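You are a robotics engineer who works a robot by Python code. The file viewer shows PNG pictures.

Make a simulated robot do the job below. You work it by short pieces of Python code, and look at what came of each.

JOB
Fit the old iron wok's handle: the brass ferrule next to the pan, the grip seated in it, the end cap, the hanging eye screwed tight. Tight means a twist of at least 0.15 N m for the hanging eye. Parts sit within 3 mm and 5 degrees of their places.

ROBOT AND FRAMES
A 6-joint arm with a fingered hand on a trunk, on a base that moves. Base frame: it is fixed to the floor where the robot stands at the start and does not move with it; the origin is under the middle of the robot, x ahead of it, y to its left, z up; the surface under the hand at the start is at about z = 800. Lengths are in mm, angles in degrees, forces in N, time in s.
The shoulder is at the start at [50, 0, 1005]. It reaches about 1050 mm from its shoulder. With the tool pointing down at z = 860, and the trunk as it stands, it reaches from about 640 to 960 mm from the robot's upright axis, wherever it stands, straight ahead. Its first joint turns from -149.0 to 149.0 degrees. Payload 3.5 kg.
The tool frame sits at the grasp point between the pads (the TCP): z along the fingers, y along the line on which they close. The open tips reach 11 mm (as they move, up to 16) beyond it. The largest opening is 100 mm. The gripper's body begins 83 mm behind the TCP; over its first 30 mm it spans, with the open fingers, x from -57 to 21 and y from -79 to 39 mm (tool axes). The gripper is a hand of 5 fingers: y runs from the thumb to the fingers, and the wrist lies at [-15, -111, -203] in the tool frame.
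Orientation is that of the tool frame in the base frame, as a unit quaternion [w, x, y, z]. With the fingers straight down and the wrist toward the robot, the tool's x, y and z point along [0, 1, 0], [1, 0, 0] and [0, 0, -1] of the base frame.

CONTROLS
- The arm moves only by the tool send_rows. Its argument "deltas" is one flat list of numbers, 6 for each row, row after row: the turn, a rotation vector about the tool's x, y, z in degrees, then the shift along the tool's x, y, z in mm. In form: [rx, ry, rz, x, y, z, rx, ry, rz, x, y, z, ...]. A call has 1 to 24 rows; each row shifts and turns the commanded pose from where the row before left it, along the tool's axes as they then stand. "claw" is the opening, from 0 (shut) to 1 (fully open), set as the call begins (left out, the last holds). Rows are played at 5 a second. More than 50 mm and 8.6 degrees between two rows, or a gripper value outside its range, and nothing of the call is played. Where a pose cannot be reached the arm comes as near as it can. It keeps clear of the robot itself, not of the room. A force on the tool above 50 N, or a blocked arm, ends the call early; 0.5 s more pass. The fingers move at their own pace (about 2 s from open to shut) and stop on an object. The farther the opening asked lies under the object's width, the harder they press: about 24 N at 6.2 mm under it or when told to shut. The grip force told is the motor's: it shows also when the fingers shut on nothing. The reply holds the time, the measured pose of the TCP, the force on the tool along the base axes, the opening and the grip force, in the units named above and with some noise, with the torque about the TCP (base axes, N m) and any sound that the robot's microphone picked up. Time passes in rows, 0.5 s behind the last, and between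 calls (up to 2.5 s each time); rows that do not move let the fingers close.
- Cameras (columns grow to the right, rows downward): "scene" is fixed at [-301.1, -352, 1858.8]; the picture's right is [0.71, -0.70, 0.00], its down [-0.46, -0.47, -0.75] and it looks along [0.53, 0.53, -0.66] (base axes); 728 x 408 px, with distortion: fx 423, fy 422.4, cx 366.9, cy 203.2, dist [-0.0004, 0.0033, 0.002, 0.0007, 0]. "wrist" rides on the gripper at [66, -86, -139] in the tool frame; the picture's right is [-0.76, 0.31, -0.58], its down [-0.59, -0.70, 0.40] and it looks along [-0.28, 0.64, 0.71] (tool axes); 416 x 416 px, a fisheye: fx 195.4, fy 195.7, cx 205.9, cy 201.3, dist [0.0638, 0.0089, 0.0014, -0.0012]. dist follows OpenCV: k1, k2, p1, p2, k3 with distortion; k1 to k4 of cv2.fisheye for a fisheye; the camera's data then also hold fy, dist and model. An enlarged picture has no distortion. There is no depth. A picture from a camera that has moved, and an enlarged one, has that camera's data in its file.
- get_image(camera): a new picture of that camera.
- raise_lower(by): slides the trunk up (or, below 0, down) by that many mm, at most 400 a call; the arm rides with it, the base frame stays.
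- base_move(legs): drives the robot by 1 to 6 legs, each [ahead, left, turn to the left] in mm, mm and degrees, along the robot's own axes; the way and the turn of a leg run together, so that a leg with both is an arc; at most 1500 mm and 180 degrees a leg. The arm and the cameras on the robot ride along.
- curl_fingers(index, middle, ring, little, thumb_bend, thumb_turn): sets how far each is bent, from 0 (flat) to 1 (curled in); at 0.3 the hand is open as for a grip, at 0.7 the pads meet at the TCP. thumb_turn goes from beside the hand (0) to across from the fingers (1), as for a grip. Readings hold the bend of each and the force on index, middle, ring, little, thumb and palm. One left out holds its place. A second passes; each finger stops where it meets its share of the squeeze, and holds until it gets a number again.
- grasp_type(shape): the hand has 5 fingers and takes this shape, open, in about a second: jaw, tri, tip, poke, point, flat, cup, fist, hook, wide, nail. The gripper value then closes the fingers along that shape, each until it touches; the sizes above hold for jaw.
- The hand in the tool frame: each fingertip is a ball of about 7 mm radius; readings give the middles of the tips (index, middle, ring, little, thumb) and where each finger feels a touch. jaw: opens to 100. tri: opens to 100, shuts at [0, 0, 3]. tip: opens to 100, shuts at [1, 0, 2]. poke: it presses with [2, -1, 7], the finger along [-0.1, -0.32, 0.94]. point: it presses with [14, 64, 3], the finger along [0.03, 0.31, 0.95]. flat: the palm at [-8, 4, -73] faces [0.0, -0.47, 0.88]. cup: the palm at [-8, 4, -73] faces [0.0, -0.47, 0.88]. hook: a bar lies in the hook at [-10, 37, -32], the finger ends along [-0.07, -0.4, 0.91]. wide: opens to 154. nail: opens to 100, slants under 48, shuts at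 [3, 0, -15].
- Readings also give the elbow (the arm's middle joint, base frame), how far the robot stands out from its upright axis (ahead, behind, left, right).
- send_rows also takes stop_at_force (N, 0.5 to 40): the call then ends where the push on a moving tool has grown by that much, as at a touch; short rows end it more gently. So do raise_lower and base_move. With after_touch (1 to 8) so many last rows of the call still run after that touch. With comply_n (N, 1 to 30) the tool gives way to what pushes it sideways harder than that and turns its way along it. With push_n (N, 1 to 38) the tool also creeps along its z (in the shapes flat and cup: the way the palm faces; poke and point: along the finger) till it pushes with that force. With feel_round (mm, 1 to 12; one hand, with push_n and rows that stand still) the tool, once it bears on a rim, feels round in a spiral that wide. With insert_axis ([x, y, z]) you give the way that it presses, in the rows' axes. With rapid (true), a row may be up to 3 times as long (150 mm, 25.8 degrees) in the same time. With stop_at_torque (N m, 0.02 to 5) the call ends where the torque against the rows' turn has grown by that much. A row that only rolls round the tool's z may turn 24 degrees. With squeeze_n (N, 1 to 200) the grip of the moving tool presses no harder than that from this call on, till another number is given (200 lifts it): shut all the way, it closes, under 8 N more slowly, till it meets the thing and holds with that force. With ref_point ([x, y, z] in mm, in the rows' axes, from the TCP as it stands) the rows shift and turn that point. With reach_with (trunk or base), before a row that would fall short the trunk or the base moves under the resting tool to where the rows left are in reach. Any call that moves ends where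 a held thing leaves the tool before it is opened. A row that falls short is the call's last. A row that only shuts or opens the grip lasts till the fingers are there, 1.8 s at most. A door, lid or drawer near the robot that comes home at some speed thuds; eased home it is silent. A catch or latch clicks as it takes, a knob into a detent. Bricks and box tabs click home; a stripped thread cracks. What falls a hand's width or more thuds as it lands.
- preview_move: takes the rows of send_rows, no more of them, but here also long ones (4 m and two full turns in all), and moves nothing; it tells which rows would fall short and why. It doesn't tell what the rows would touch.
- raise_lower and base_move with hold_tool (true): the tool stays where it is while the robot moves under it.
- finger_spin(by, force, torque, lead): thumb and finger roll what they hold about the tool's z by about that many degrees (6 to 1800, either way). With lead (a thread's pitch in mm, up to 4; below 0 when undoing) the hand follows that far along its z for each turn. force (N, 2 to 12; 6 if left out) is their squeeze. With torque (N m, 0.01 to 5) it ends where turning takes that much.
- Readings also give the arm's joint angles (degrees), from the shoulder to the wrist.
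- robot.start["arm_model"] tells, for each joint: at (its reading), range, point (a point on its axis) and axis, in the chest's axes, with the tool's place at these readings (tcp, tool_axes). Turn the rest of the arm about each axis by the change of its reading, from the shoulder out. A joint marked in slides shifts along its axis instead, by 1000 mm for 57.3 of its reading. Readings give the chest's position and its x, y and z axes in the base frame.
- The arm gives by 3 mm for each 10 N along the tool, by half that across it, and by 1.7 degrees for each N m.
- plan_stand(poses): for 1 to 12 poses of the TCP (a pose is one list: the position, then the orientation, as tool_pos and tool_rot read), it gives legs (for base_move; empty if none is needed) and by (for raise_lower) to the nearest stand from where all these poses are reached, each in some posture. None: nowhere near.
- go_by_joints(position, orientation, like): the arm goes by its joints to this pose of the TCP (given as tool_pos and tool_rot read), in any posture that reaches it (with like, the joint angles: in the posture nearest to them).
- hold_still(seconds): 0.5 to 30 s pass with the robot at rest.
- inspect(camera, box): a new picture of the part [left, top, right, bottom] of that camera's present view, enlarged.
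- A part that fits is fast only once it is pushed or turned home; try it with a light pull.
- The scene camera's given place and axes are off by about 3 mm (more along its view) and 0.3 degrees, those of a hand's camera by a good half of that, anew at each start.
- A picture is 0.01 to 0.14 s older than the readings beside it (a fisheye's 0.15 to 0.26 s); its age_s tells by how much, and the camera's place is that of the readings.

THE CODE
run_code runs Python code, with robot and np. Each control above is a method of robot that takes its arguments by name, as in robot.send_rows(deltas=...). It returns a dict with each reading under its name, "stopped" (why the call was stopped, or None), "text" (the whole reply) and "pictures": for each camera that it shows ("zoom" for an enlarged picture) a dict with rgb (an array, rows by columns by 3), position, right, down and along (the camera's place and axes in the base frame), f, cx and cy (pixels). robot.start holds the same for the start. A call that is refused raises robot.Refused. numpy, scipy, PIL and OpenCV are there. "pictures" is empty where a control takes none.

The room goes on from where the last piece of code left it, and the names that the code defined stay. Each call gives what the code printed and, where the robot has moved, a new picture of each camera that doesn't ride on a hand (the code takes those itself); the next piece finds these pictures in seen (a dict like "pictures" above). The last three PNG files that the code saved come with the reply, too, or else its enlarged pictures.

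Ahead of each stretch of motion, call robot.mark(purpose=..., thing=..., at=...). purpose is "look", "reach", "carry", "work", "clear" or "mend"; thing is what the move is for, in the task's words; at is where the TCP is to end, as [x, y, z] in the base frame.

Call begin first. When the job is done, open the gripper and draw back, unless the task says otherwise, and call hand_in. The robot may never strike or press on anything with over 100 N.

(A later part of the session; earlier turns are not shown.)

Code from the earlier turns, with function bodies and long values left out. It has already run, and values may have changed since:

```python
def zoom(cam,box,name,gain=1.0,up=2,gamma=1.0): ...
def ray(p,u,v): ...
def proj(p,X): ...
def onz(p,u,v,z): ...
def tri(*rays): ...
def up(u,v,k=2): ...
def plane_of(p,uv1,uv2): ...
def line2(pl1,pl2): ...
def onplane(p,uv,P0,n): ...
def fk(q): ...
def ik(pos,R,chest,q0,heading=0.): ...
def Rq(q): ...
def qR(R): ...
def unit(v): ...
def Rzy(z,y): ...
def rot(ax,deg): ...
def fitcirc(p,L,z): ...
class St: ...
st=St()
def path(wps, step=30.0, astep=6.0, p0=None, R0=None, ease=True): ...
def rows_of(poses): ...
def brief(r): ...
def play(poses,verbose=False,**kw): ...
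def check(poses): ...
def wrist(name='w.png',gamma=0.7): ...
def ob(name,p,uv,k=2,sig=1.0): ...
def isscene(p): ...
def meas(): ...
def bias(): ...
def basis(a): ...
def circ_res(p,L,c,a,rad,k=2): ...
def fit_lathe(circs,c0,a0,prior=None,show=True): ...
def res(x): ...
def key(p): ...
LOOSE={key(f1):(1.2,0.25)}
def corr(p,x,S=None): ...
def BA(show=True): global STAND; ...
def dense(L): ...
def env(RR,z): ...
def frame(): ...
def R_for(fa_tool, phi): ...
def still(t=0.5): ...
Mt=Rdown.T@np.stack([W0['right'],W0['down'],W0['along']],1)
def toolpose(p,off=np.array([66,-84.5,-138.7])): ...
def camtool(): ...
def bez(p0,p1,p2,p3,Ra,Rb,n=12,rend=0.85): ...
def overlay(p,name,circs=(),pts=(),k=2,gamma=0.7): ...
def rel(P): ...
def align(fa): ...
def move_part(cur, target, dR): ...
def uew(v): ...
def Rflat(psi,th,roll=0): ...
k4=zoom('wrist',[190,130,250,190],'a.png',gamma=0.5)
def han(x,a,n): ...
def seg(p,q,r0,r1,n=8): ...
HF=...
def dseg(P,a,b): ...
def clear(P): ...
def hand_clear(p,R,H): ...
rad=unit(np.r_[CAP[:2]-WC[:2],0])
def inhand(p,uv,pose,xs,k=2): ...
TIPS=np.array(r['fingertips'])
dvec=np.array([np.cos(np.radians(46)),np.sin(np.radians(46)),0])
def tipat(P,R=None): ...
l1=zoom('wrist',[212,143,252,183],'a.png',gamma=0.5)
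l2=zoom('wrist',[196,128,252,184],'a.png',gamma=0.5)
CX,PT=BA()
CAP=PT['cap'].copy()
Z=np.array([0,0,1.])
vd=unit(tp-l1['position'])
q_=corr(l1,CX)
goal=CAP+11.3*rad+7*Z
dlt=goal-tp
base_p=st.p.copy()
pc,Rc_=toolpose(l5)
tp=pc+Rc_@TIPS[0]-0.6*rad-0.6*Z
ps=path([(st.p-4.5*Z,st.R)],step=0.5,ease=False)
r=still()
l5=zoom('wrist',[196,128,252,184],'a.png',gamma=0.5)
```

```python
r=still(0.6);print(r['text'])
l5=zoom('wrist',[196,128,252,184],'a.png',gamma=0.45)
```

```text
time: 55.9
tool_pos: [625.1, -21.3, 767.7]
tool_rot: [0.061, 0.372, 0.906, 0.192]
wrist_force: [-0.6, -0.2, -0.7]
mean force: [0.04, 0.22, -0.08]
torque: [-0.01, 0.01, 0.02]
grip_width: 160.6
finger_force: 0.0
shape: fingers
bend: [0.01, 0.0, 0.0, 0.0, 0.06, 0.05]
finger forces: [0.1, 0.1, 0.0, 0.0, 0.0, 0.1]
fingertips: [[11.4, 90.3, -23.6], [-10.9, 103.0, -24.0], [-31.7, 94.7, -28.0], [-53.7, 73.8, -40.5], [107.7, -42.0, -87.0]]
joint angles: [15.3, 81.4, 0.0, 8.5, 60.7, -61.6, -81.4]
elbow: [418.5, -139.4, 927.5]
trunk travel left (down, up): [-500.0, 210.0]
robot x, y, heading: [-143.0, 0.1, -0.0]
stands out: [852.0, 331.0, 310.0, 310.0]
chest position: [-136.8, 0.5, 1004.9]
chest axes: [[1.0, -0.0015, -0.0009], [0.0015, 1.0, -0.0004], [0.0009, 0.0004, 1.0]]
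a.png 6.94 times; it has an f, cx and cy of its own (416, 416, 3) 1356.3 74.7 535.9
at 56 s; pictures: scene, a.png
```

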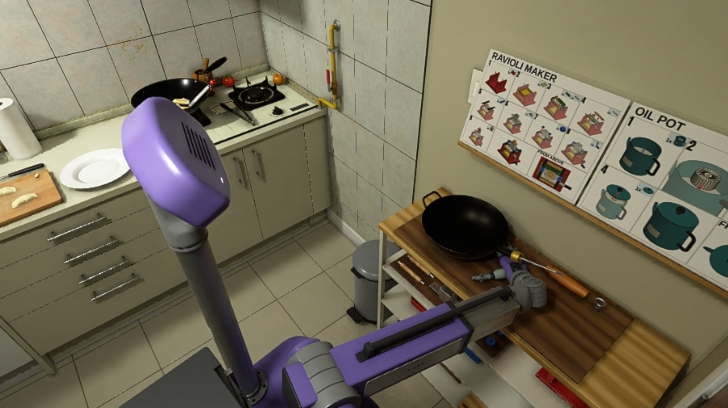

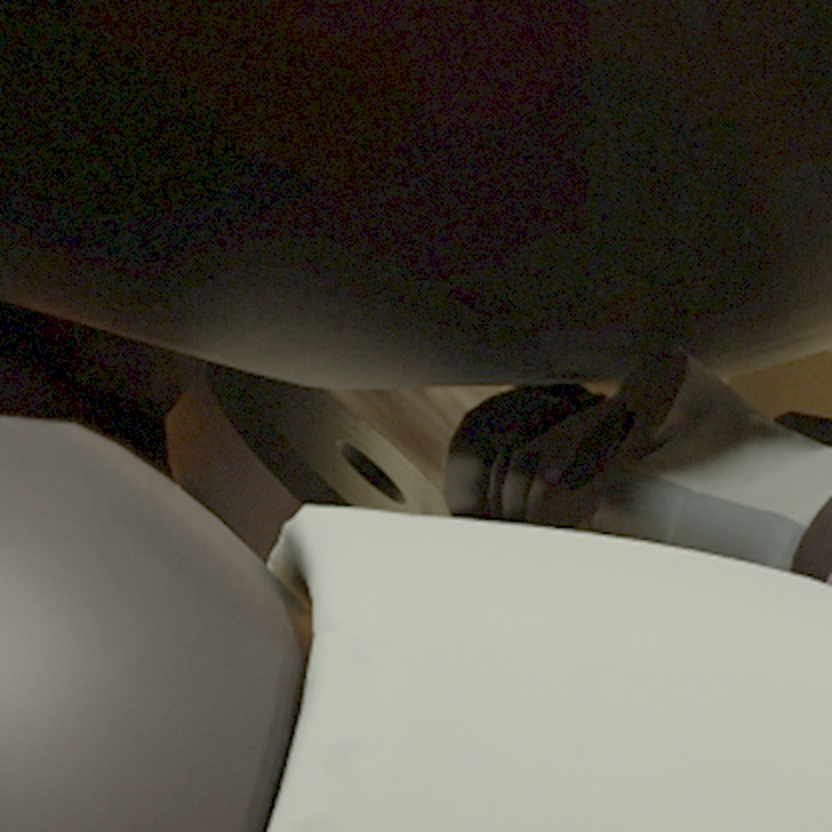

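```python
st.p,st.R=meas()
def toolvec(v): return [float(x) for x in st.R.T@np.array(v,float)]
r=play([(st.p,st.R)]*5,push_n=2.5,insert_axis=toolvec(-Z),verbose=True)
l5=zoom('wrist',[196,128,252,184],'a.png',gamma=0.45)
```

```text
time: 57.4
tool_pos: [625.5, -21.0, 766.7]
tool_rot: [0.061, 0.373, 0.906, 0.192]
wrist_force: [0.1, -1.1, -0.5]
mean force: [0.3, -0.12, 1.45]
torque: [0.03, 0.0, -0.02]
grip_width: 160.3
finger_force: 0.7
shape: fingers
bend: [0.0, 0.0, 0.0, 0.0, 0.06, 0.05]
finger forces: [0.5, 0.0, 0.0, 0.0, 0.0, 0.0]
fingertips: [[12.8, 90.8, -25.8], [-10.9, 103.0, -24.0], [-31.7, 94.7, -28.0], [-53.7, 73.8, -40.5], [107.7, -42.0, -87.0]]
touch: [[15.4, 93.7, -32.5], -, -, -, -]
joint angles: [15.3, 81.2, 0.0, 8.6, 60.8, -61.5, -81.5]
elbow: [414.5, -139.6, 925.9]
joints allow a turn about the tool's z of: [220.0, -110.0]
trunk travel left (down, up): [-500.0, 210.0]
robot x, y, heading: [-143.0, 0.1, -0.0]
stands out: [852.0, 331.0, 310.0, 310.0]
chest position: [-136.7, 0.5, 1004.8]
chest axes: [[1.0, -0.0016, -0.0009], [0.0016, 1.0, -0.0003], [0.0009, 0.0003, 1.0]]
  err [ 0.4  0.3 -1. ] [ 0.01  0.02 -0.1 ]
a.png 6.94 times; it has an f, cx and cy of its own (416, 416, 3) 1356.3 74.7 535.9
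at 57 s; pictures: scene, a.png
```

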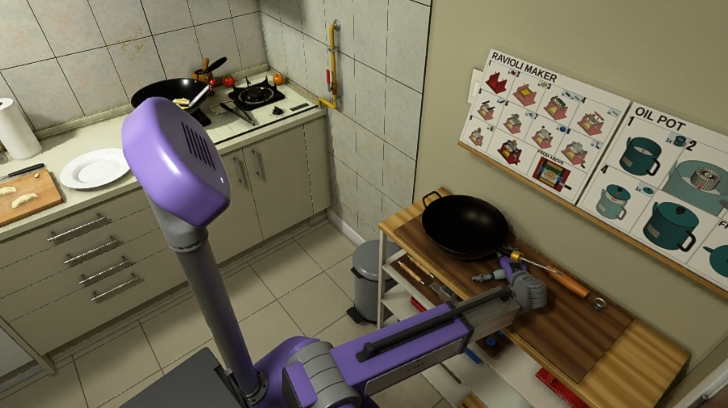

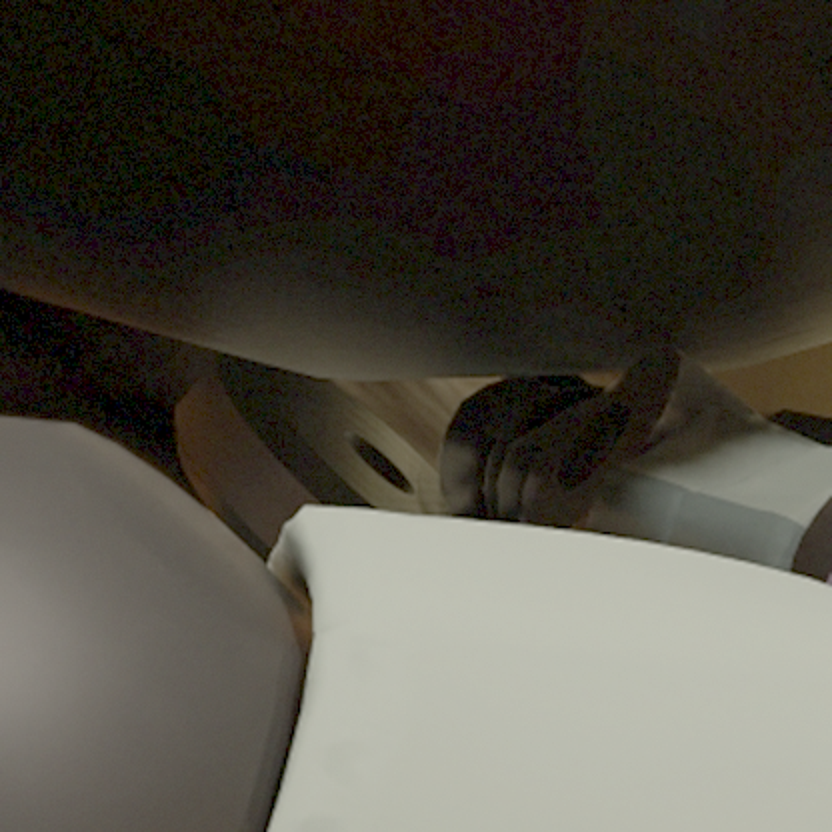

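```python
st.p,st.R=meas()
d1_=unit(rad-0.8*dvec)
ps=[(st.p+0.3*d1_,st.R)]*4+path([(st.p+16*d1_,st.R)],step=1.6,ease=False)+[(st.p+16*d1_,st.R)]*1
r=play(ps,push_n=3,insert_axis=toolvec(-Z),verbose=True)
l5=zoom('wrist',[196,128,252,184],'a.png',gamma=0.45)
l3=zoom('scene',[480,232,530,270],'c.png',gamma=0.6)
```

```text
time: 60.9
tool_pos: [623.1, -37.0, 766.0]
tool_rot: [0.063, 0.372, 0.905, 0.196]
wrist_force: [1.3, -0.7, 3.0]
torque: [0.18, -0.1, -0.06]
grip_width: 161.6
finger_force: 2.1
shape: fingers
bend: [0.02, 0.0, 0.0, 0.0, 0.06, 0.05]
finger forces: [3.6, 0.0, 0.0, 0.0, 0.1, 0.1]
fingertips: [[7.4, 90.4, -24.1], [-10.9, 103.0, -24.0], [-31.7, 94.7, -28.0], [-53.7, 73.8, -40.5], [107.7, -42.0, -87.0]]
touch: [[8.1, 88.4, -19.1], -, -, -, -]
joint angles: [16.9, 81.1, 0.0, 8.7, 61.6, -62.8, -82.8]
elbow: [413.6, -153.7, 922.7]
joints allow a turn about the tool's z of: [220.0, -110.0]
trunk travel left (down, up): [-500.0, 210.0]
robot x, y, heading: [-143.1, 0.1, -0.0]
stands out: [850.0, 331.0, 310.0, 310.0]
chest position: [-137.1, 0.4, 1004.9]
chest axes: [[1.0, -0.0016, -0.0006], [0.0016, 1.0, -0.0003], [0.0006, 0.0003, 1.0]]
  err [-0.42 -0.12 -0.7 ] [ 0.34 -0.41  0.05]
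a.png 6.94 times; it has an f, cx and cy of its own (416, 416, 3) 1356.3 74.7 535.9
c.png 10.72 times; it has an f, cx and cy of its own (409, 728, 3) 4536.4 -1115.5 -307.5
at 61 s; pictures: scene, a.png, c.png
```

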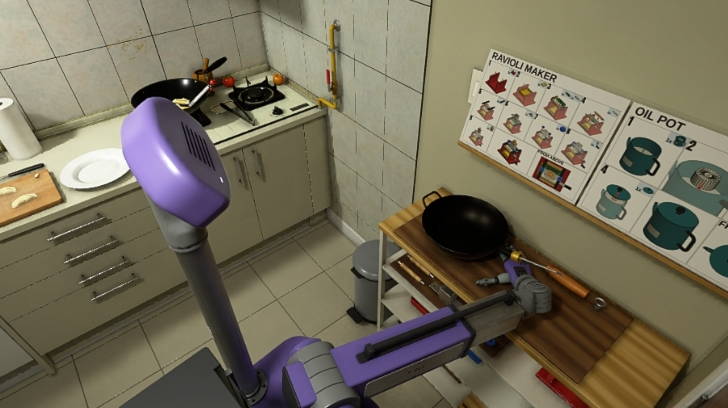

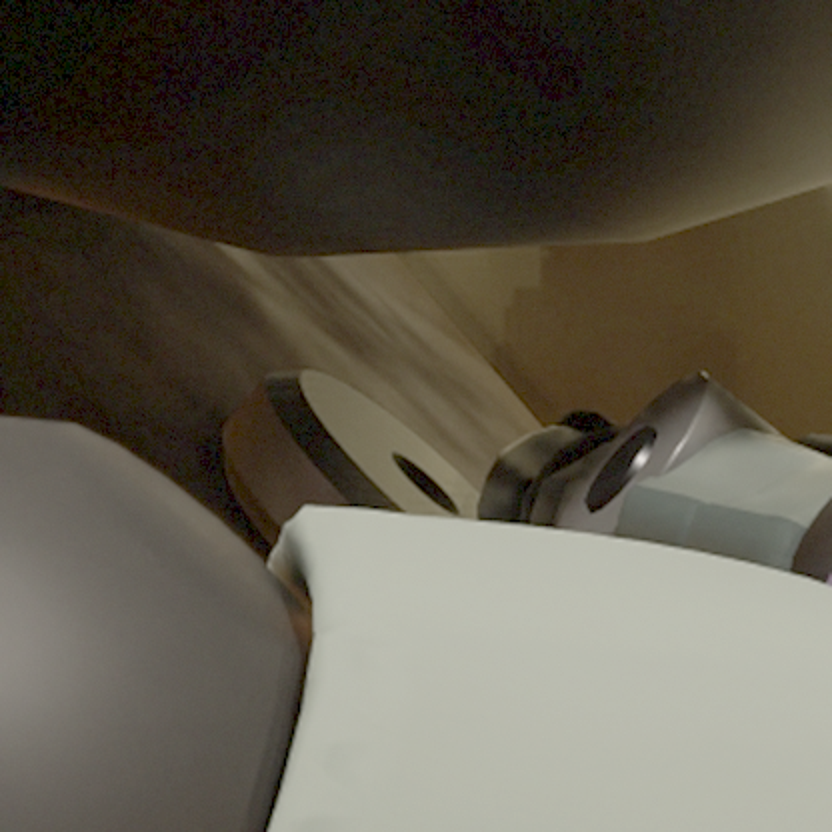

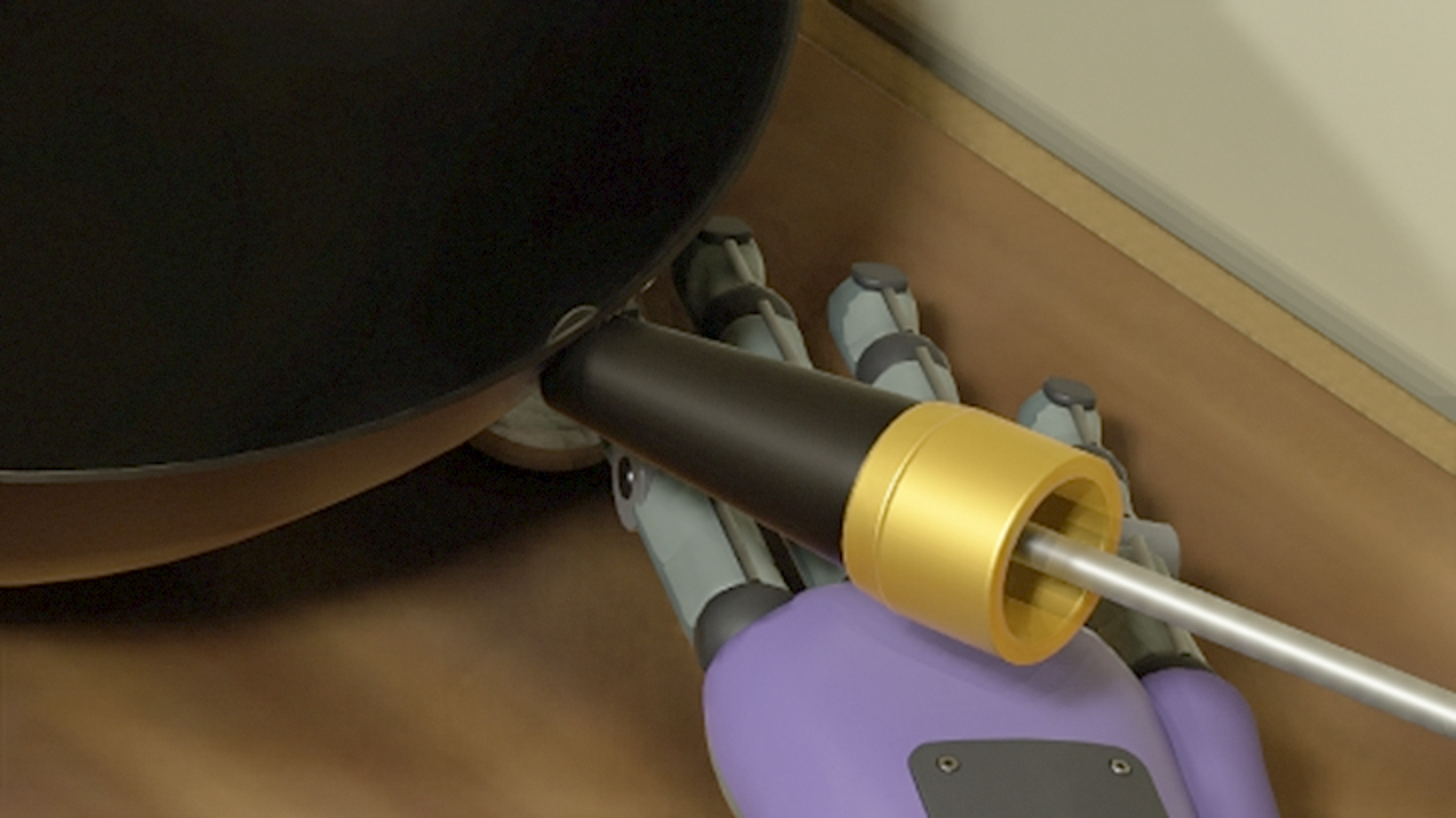

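```python
st.p,st.R=meas()
d2_=unit([-0.85,-0.53,0])
robot.mark(purpose='work',thing='end cap',at=[float(v) for v in st.p+185*d2_])
full=path([(st.p+185*d2_,st.R)],step=10,ease=False);check(full)
m=np.array([[hand_clear(p,R,HF)[k] for k in HF] for p,R in full]);print(list(HF),'\n',m.min(0))
s_=np.cumsum([1,2,3,4]+[5]*14+[3,1])
r=play([(st.p+s*d2_,st.R) for s in s_],push_n=3,insert_axis=toolvec(-Z),verbose=True)
l5=zoom('wrist',[196,128,252,184],'a.png',gamma=0.45)
l3=zoom('scene',[470,240,530,285],'c.png',gamma=0.6)
```

```text
19 rows; qmin [ 17.68  79.26   0.     2.89  61.7  -75.45 -92.21] qmax [ 32.52  80.9    0.     8.32  62.37 -63.29 -83.35] ok True
['index', 'others', 'body', 'thumb', 'wrist', 'cam'] 
 [[ 13.6  30.    6.1]
 [ 19.7  35.4  11.7]
 [ 43.1  19.7  18.1]
 [ 79.1  53.2  10.5]
 [126.4  39.6  30.3]
 [126.7 106.3  31.8]]
time: 65.4
tool_pos: [550.5, -81.6, 758.8]
tool_rot: [0.062, 0.372, 0.906, 0.192]
wrist_force: [0.2, -0.6, 0.3]
torque: [-0.01, -0.01, -0.01]
grip_width: 159.7
finger_force: 0.2
shape: fingers
bend: [0.04, 0.0, 0.0, 0.0, 0.06, 0.05]
finger forces: [1.0, 0.0, 0.0, 0.1, 0.1, 0.1]
fingertips: [[11.2, 89.3, -23.0], [-10.9, 103.0, -24.0], [-31.7, 94.7, -28.0], [-53.7, 73.8, -40.5], [107.7, -42.0, -87.0]]
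touch: [[11.2, 86.2, -16.8], -, -, -, -]
joint angles: [23.2, 79.8, 0.0, 5.8, 61.9, -67.7, -87.1]
elbow: [347.3, -186.6, 921.1]
joints allow a turn about the tool's z of: [230.0, -110.0]
trunk travel left (down, up): [-500.0, 210.0]
robot x, y, heading: [-143.0, 0.1, -0.0]
stands out: [778.0, 331.0, 310.0, 310.0]
chest position: [-137.0, 0.4, 1004.9]
chest axes: [[1.0, -0.0016, -0.0007], [0.0016, 1.0, -0.0002], [0.0007, 0.0002, 1.0]]
  err [-1.32 -0.16 -7.2 ] [-0.39  0.28  0.04]
a.png 6.94 times; it has an f, cx and cy of its own (416, 416, 3) 1356.3 74.7 535.9
c.png 9.07 times; it has an f, cx and cy of its own (409, 728, 3) 3837.2 -842.1 -332.7
at 65 s; pictures: scene, a.png, c.png
```

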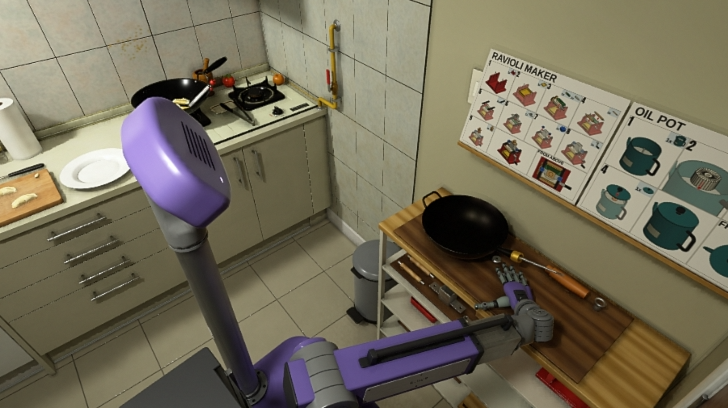

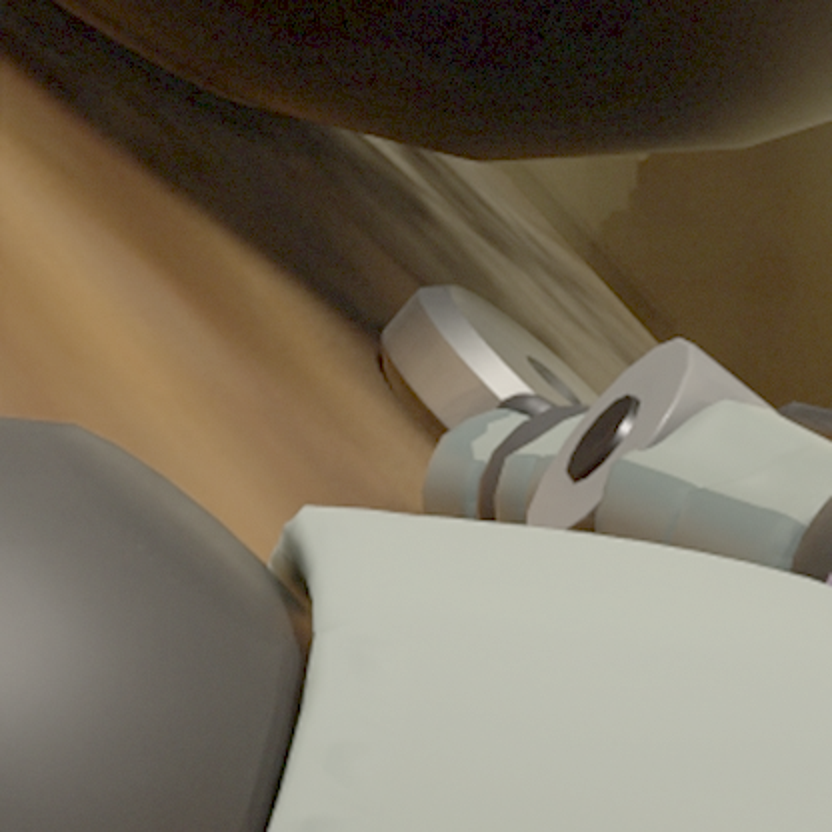

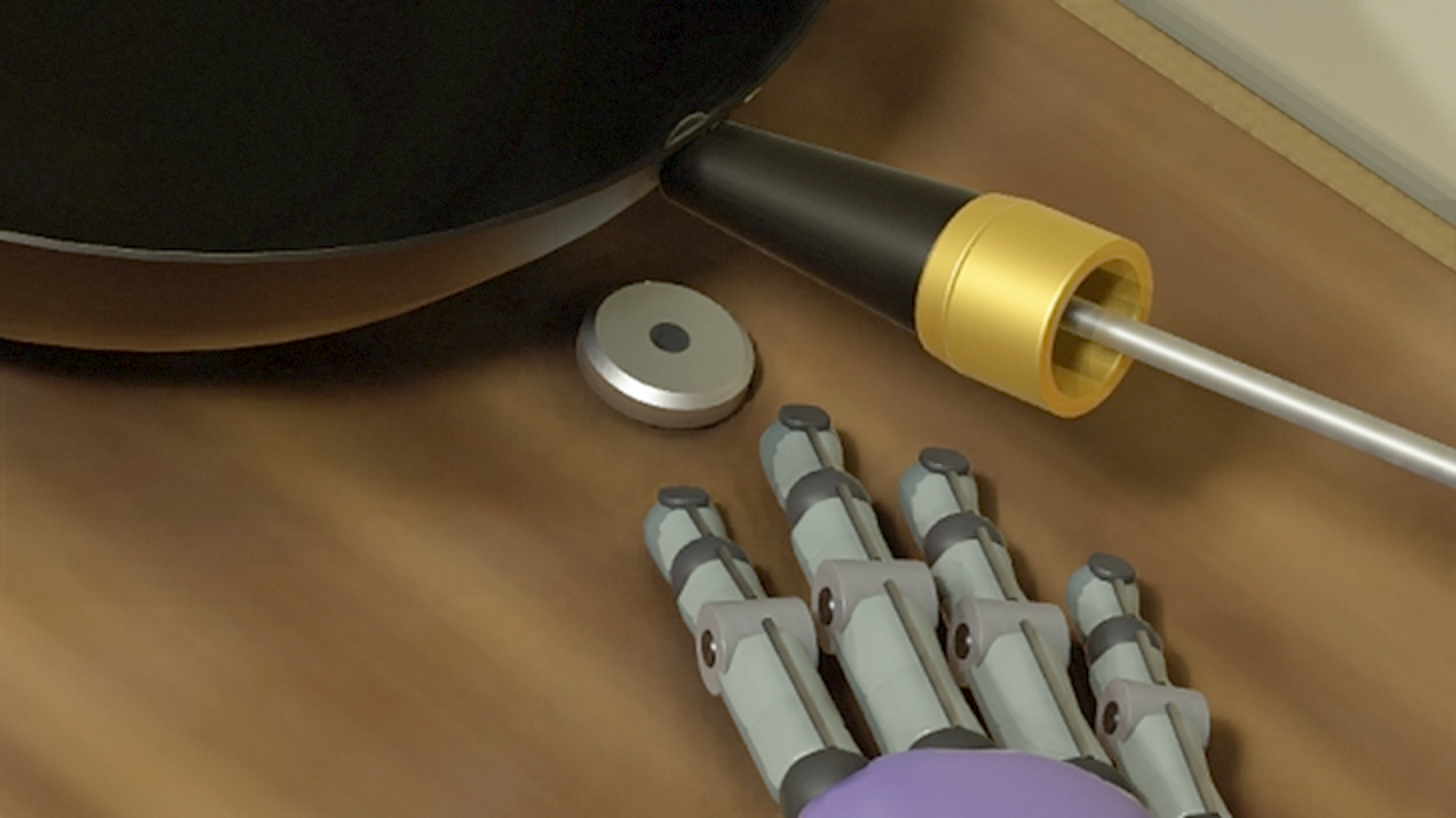

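```python
cap2=onz(corr(l3,CX),*up(669,337),PT['cap'][2]);print(cap2,tri(ray(corr(l3,CX),*up(669,337)),ray(corr(l5,CX),*up(553,381))))
pc,Rc_=toolpose(l5);tipt=np.array([11.6,88.6,-22.7]);tp=pc+Rc_@tipt;print('tip',tp,'scene says',onz(corr(l3,CX),*up(682,525),tp[2]))
st.p,st.R=meas()
dl=cap2-tp;dl[2]=0
dl=dl+1.0*dvec
robot.mark(purpose='mend',thing='end cap',at=[float(v) for v in st.p+dl+8*Z])
ps=path([(st.p+0.1*dl+11*Z,st.R),(st.p+0.4*dl+13*Z,st.R),(st.p+dl+12*Z,st.R)],step=6,ease=False)
m=np.array([[hand_clear(p,R,HF)[k] for k in HF] for p,R in ps]);print(m.min(0))
r=play(ps+[ps[-1]],stop_at_force=4)
l5=zoom('wrist',[196,128,252,184],'a.png',gamma=0.45)
l3=zoom('scene',[480,245,520,275],'c.png',gamma=0.6)
pc,Rc_=toolpose(l5);tp=pc+Rc_@np.array(r['fingertips'][0]);print('tip-cap',tp-cap2,r['fingertips'][0])
```

```text
[630.54   4.16 818.67] (array([629.38,   4.16, 819.59]), [0.43544258836224375, 0.4354425883622936])
tip [593.53 -23.92 816.37] scene says [596.88 -20.57 816.37]
[[ 16.1  25.7   3.3]
 [ 19.2  30.4   9.2]
 [ 54.3  23.   16. ]
 [100.4  69.9   9. ]
 [144.2  59.   29.2]
 [149.1 131.9  30.8]]
t 68.0 stop None pos [590.6, -51.8, 771.0] F [0.9, 0.5, -0.7] T [0.02, -0.03, -0.01] w 159.9 ff [0.0, 0.0, 0.0, 0.1, 0.0, 0.1] q [19.2, 81.4, 0.0, 7.1, 61.0, -65.0, -83.5]
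  err [2.4 1.  0.2] [0.06 0.19 0.19]
a.png 6.94 times; it has an f, cx and cy of its own (416, 416, 3) 1356.3 74.7 535.9
c.png 13.61 times; it has an f, cx and cy of its own (409, 728, 3) 5755.9 -1445.1 -568.1
tip-cap [2.19 1.45 9.68] [11.2, 89.3, -23.0]
at 68 s; pictures: scene, a.png, c.png
```

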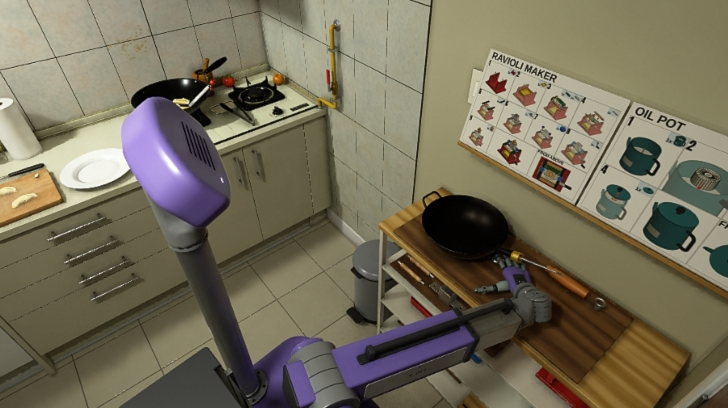

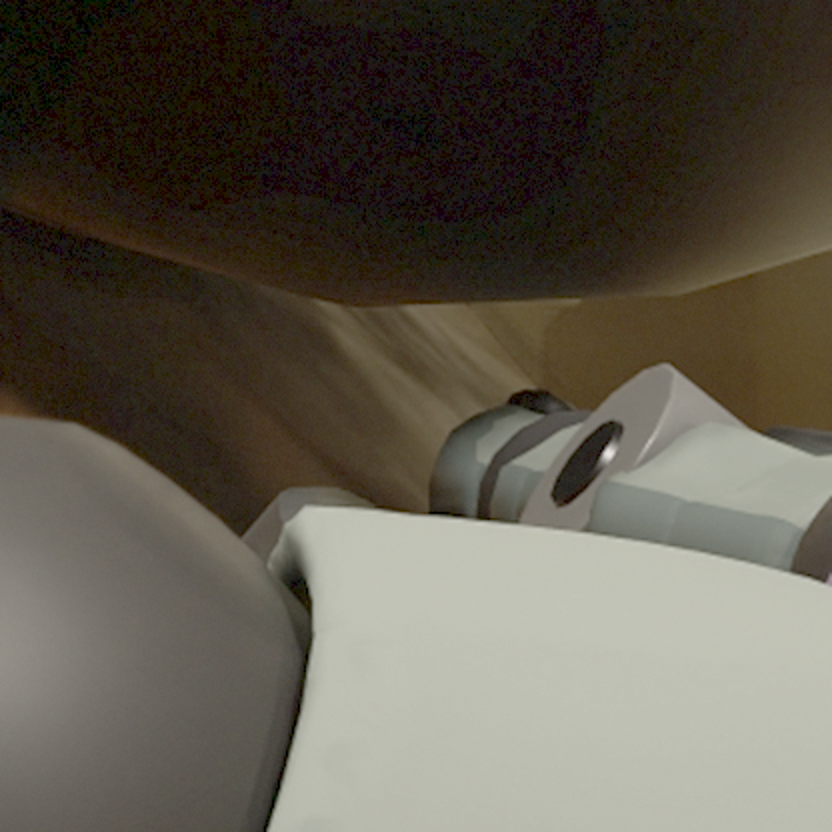

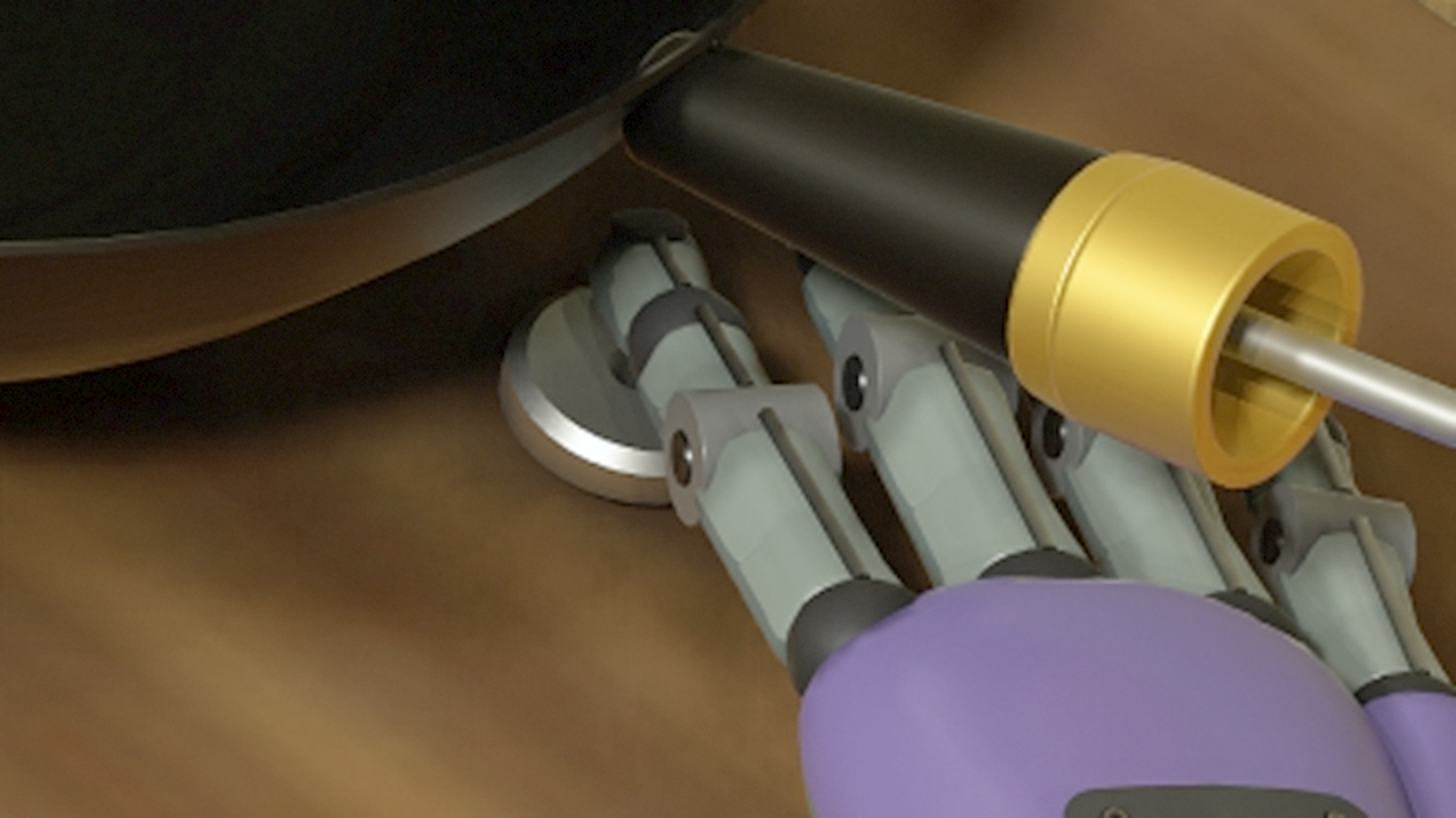

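```python
st.p,st.R=meas()
d3_=unit([-0.76,-0.65,0])
robot.mark(purpose='work',thing='end cap',at=[float(v) for v in st.p+145*d3_-4*Z])
p0=st.p-2.5*Z
s_=np.cumsum([0,0,0,0,0.5,1,1.5,2,3]+[4]*14+[2])
r=play([(p0+s*d3_,st.R) for s in s_],push_n=3,insert_axis=toolvec(-Z));print(r.get('touch'),r['fingertips'][0])
l3=zoom('scene',[470,250,520,287],'c.png',gamma=0.6)
```

```text
t 73.3 stop None pos [537.1, -95.6, 766.5] F [-0.8, 1.1, 5.1] T [0.17, -0.31, 0.09] w 159.8 ff [6.0, 0.0, 0.0, 0.1, 0.0, 0.0] q [25.1, 80.1, 0.0, 5.4, 62.4, -69.6, -88.1]
  err [-3.34 -0.9  -2.  ] [ 0.44 -0.54 -0.12]
[[9.8, 84.9, -20.5], None, None, None, None] [11.2, 89.3, -23.0]
c.png 11.03 times; it has an f, cx and cy of its own (409, 728, 3) 4664.9 -1047.0 -514.7
at 73 s; pictures: scene, c.png
```

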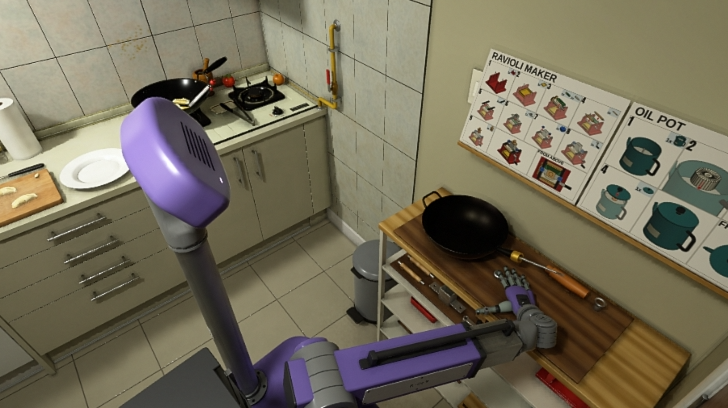

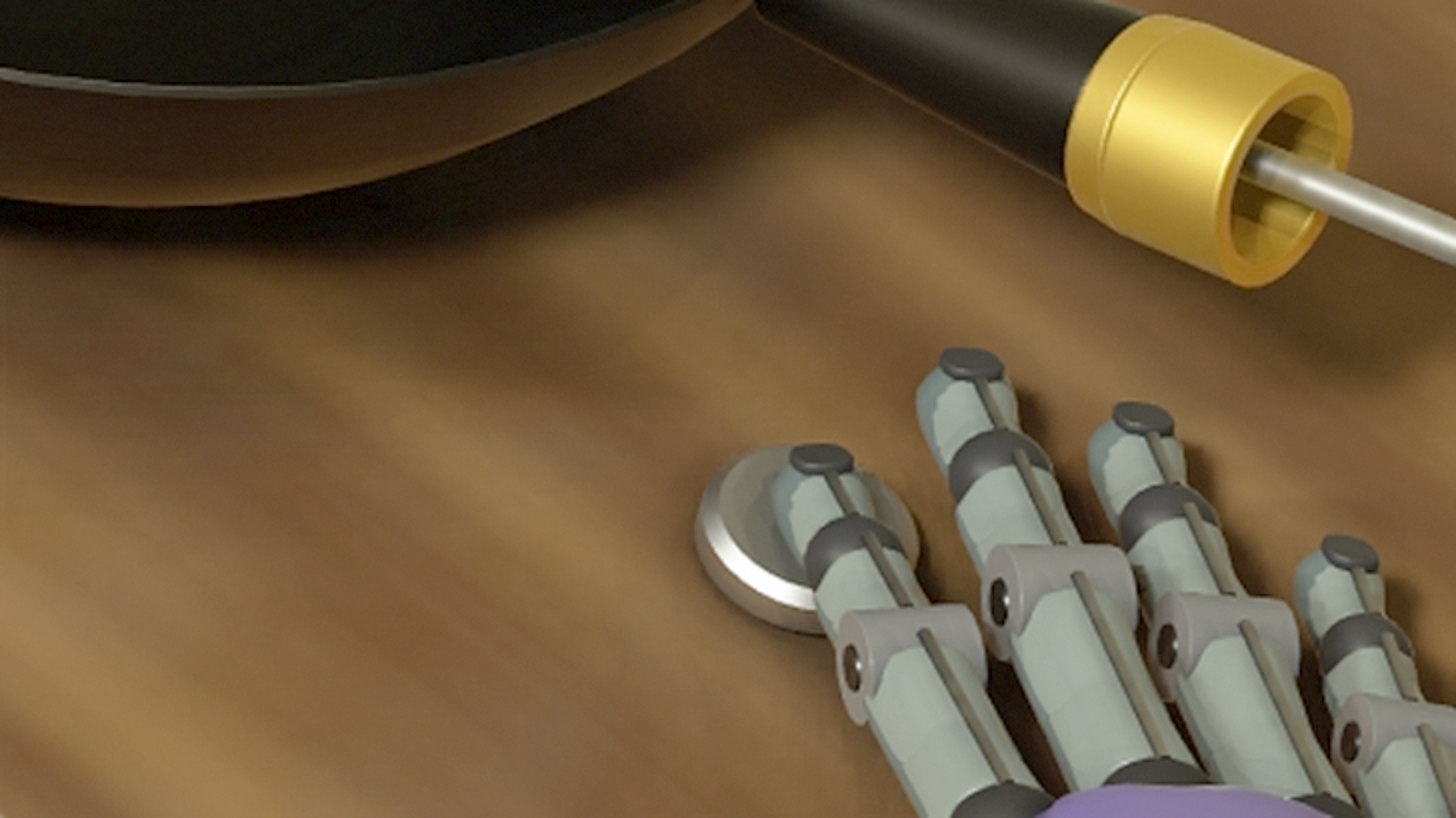

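```python
st.p,st.R=meas()
s_=np.cumsum([1,2,3]+[4]*16+[2,1])
r=play([(st.p+s*d3_,st.R) for s in s_],push_n=3,insert_axis=toolvec(-Z));print(r.get('touch'))
l3=zoom('scene',[460,262,510,299],'b.png',gamma=0.6)
```

```text
t 77.7 stop None pos [481.8, -140.9, 765.7] F [1.5, 0.0, 1.9] T [0.12, -0.15, 0.01] w 166.7 ff [3.7, 0.1, 0.0, 0.0, 0.0, 0.1] q [32.0, 79.7, 0.0, 3.9, 62.0, -75.3, -91.6]
  err [ 0.18  2.15 -0.8 ] [-0.28  0.26 -0.06]
[[-3.2, 85.4, -22.9], None, None, None, None]
b.png 11.03 times; it has an f, cx and cy of its own (409, 728, 3) 4664.9 -936.5 -647.4
at 78 s; pictures: scene, b.png
```

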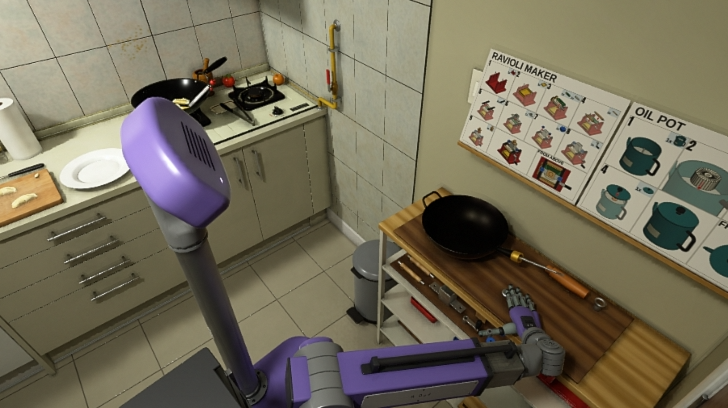

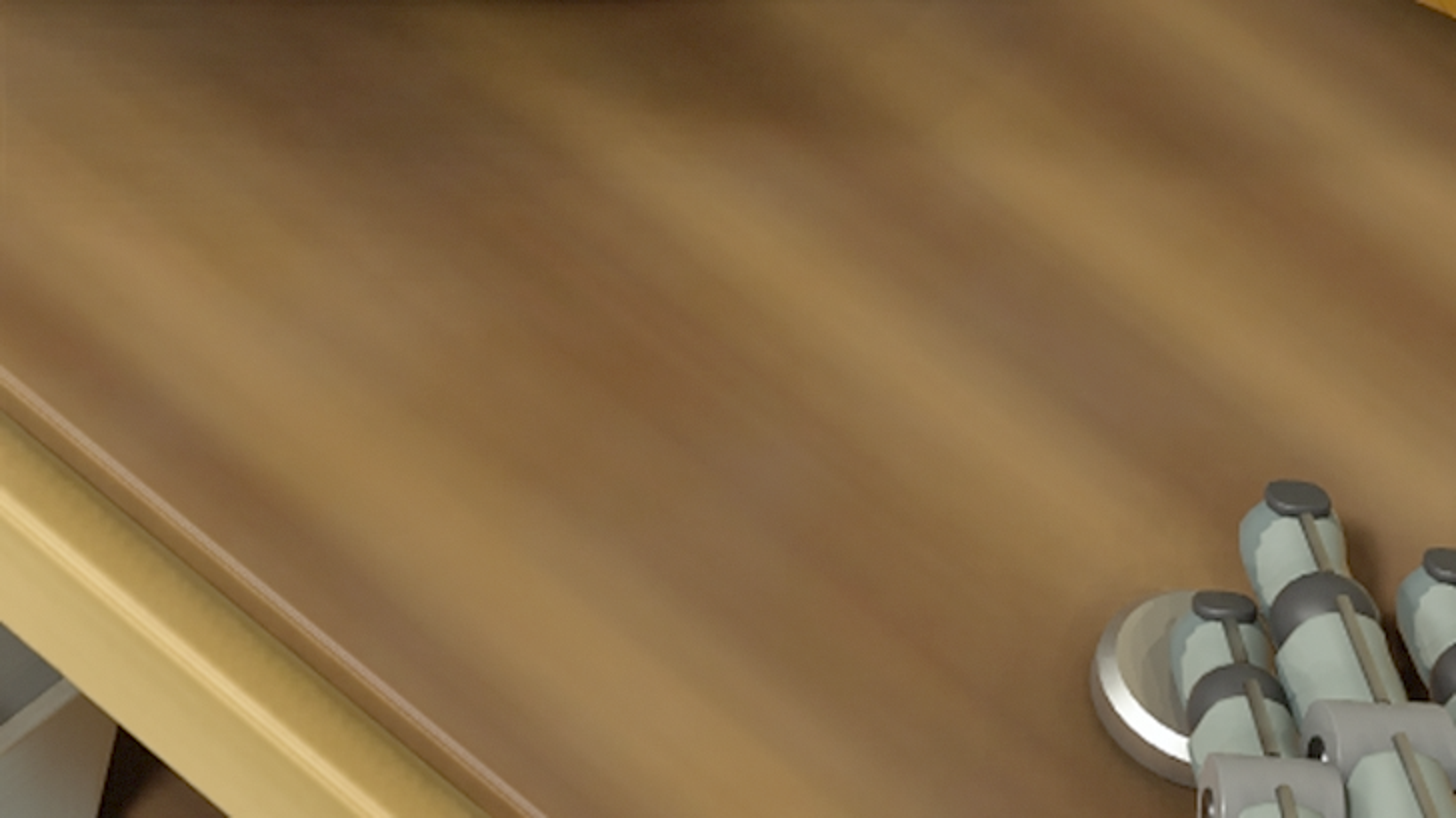

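```python
robot.mark(purpose='clear',thing='end cap',at=[float(v) for v in meas()[0]+100*Z])
r=robot.raise_lower(by=100);st.r=r;brief(r)
robot.mark(purpose='reach',thing='grip',at=[697,-212,832])
r=robot.grasp_type(shape='jaw');st.r=r;print(r['text'])
st.p,st.R=meas()
m1=zoom('scene',[535,258,615,314],'c.png',gamma=0.7)
m2=zoom('scene',[485,278,525,308],'b.png',gamma=0.7)
W6=wrist()
```

```text
t 79.5 stop None pos [482.7, -141.4, 864.0] F [-0.3, -0.5, 0.4] T [-0.01, 0.01, -0.01] w 165.7 ff [0.1, 0.0, 0.1, 0.0, 0.1, 0.0] q [31.9, 79.4, 0.0, 3.9, 61.8, -75.1, -91.7]
time: 80.4
tool_pos: [483.4, -143.0, 864.1]
tool_rot: [0.061, 0.372, 0.906, 0.193]
wrist_force: [-0.4, -0.1, -1.1]
torque: [0.0, -0.03, -0.02]
grip_width: 100.1
finger_force: 0.1
shape: jaw
bend: [0.29, 0.28, 0.27, 0.24, 0.16, 0.97]
finger forces: [0.0, 0.1, 0.1, 0.1, 0.0, 0.0]
fingertips: [[5.2, 58.3, -0.2], [-12.1, 60.6, 3.6], [-27.8, 60.5, -1.4], [-44.7, 58.2, -24.0], [4.6, -61.0, 3.8]]
joint angles: [32.0, 79.5, 0.0, 4.0, 61.8, -75.2, -91.7]
elbow: [285.7, -234.0, 1024.4]
trunk travel left (down, up): [-600.0, 110.0]
robot x, y, heading: [-143.0, 0.1, -0.0]
stands out: [696.0, 331.0, 310.0, 347.0]
chest position: [-136.8, 0.3, 1105.6]
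chest axes: [[1.0, -0.0016, -0.0006], [0.0016, 1.0, -0.0001], [0.0006, 0.0, 1.0]]
c.png 7.28 times; it has an f, cx and cy of its own (409, 728, 3) 3080.9 -1148.9 -397.1
b.png 13.61 times; it has an f, cx and cy of its own (409, 728, 3) 5755.9 -1512.1 -1016.3
at 80 s; pictures: scene, c.png, b.png, w.png
```

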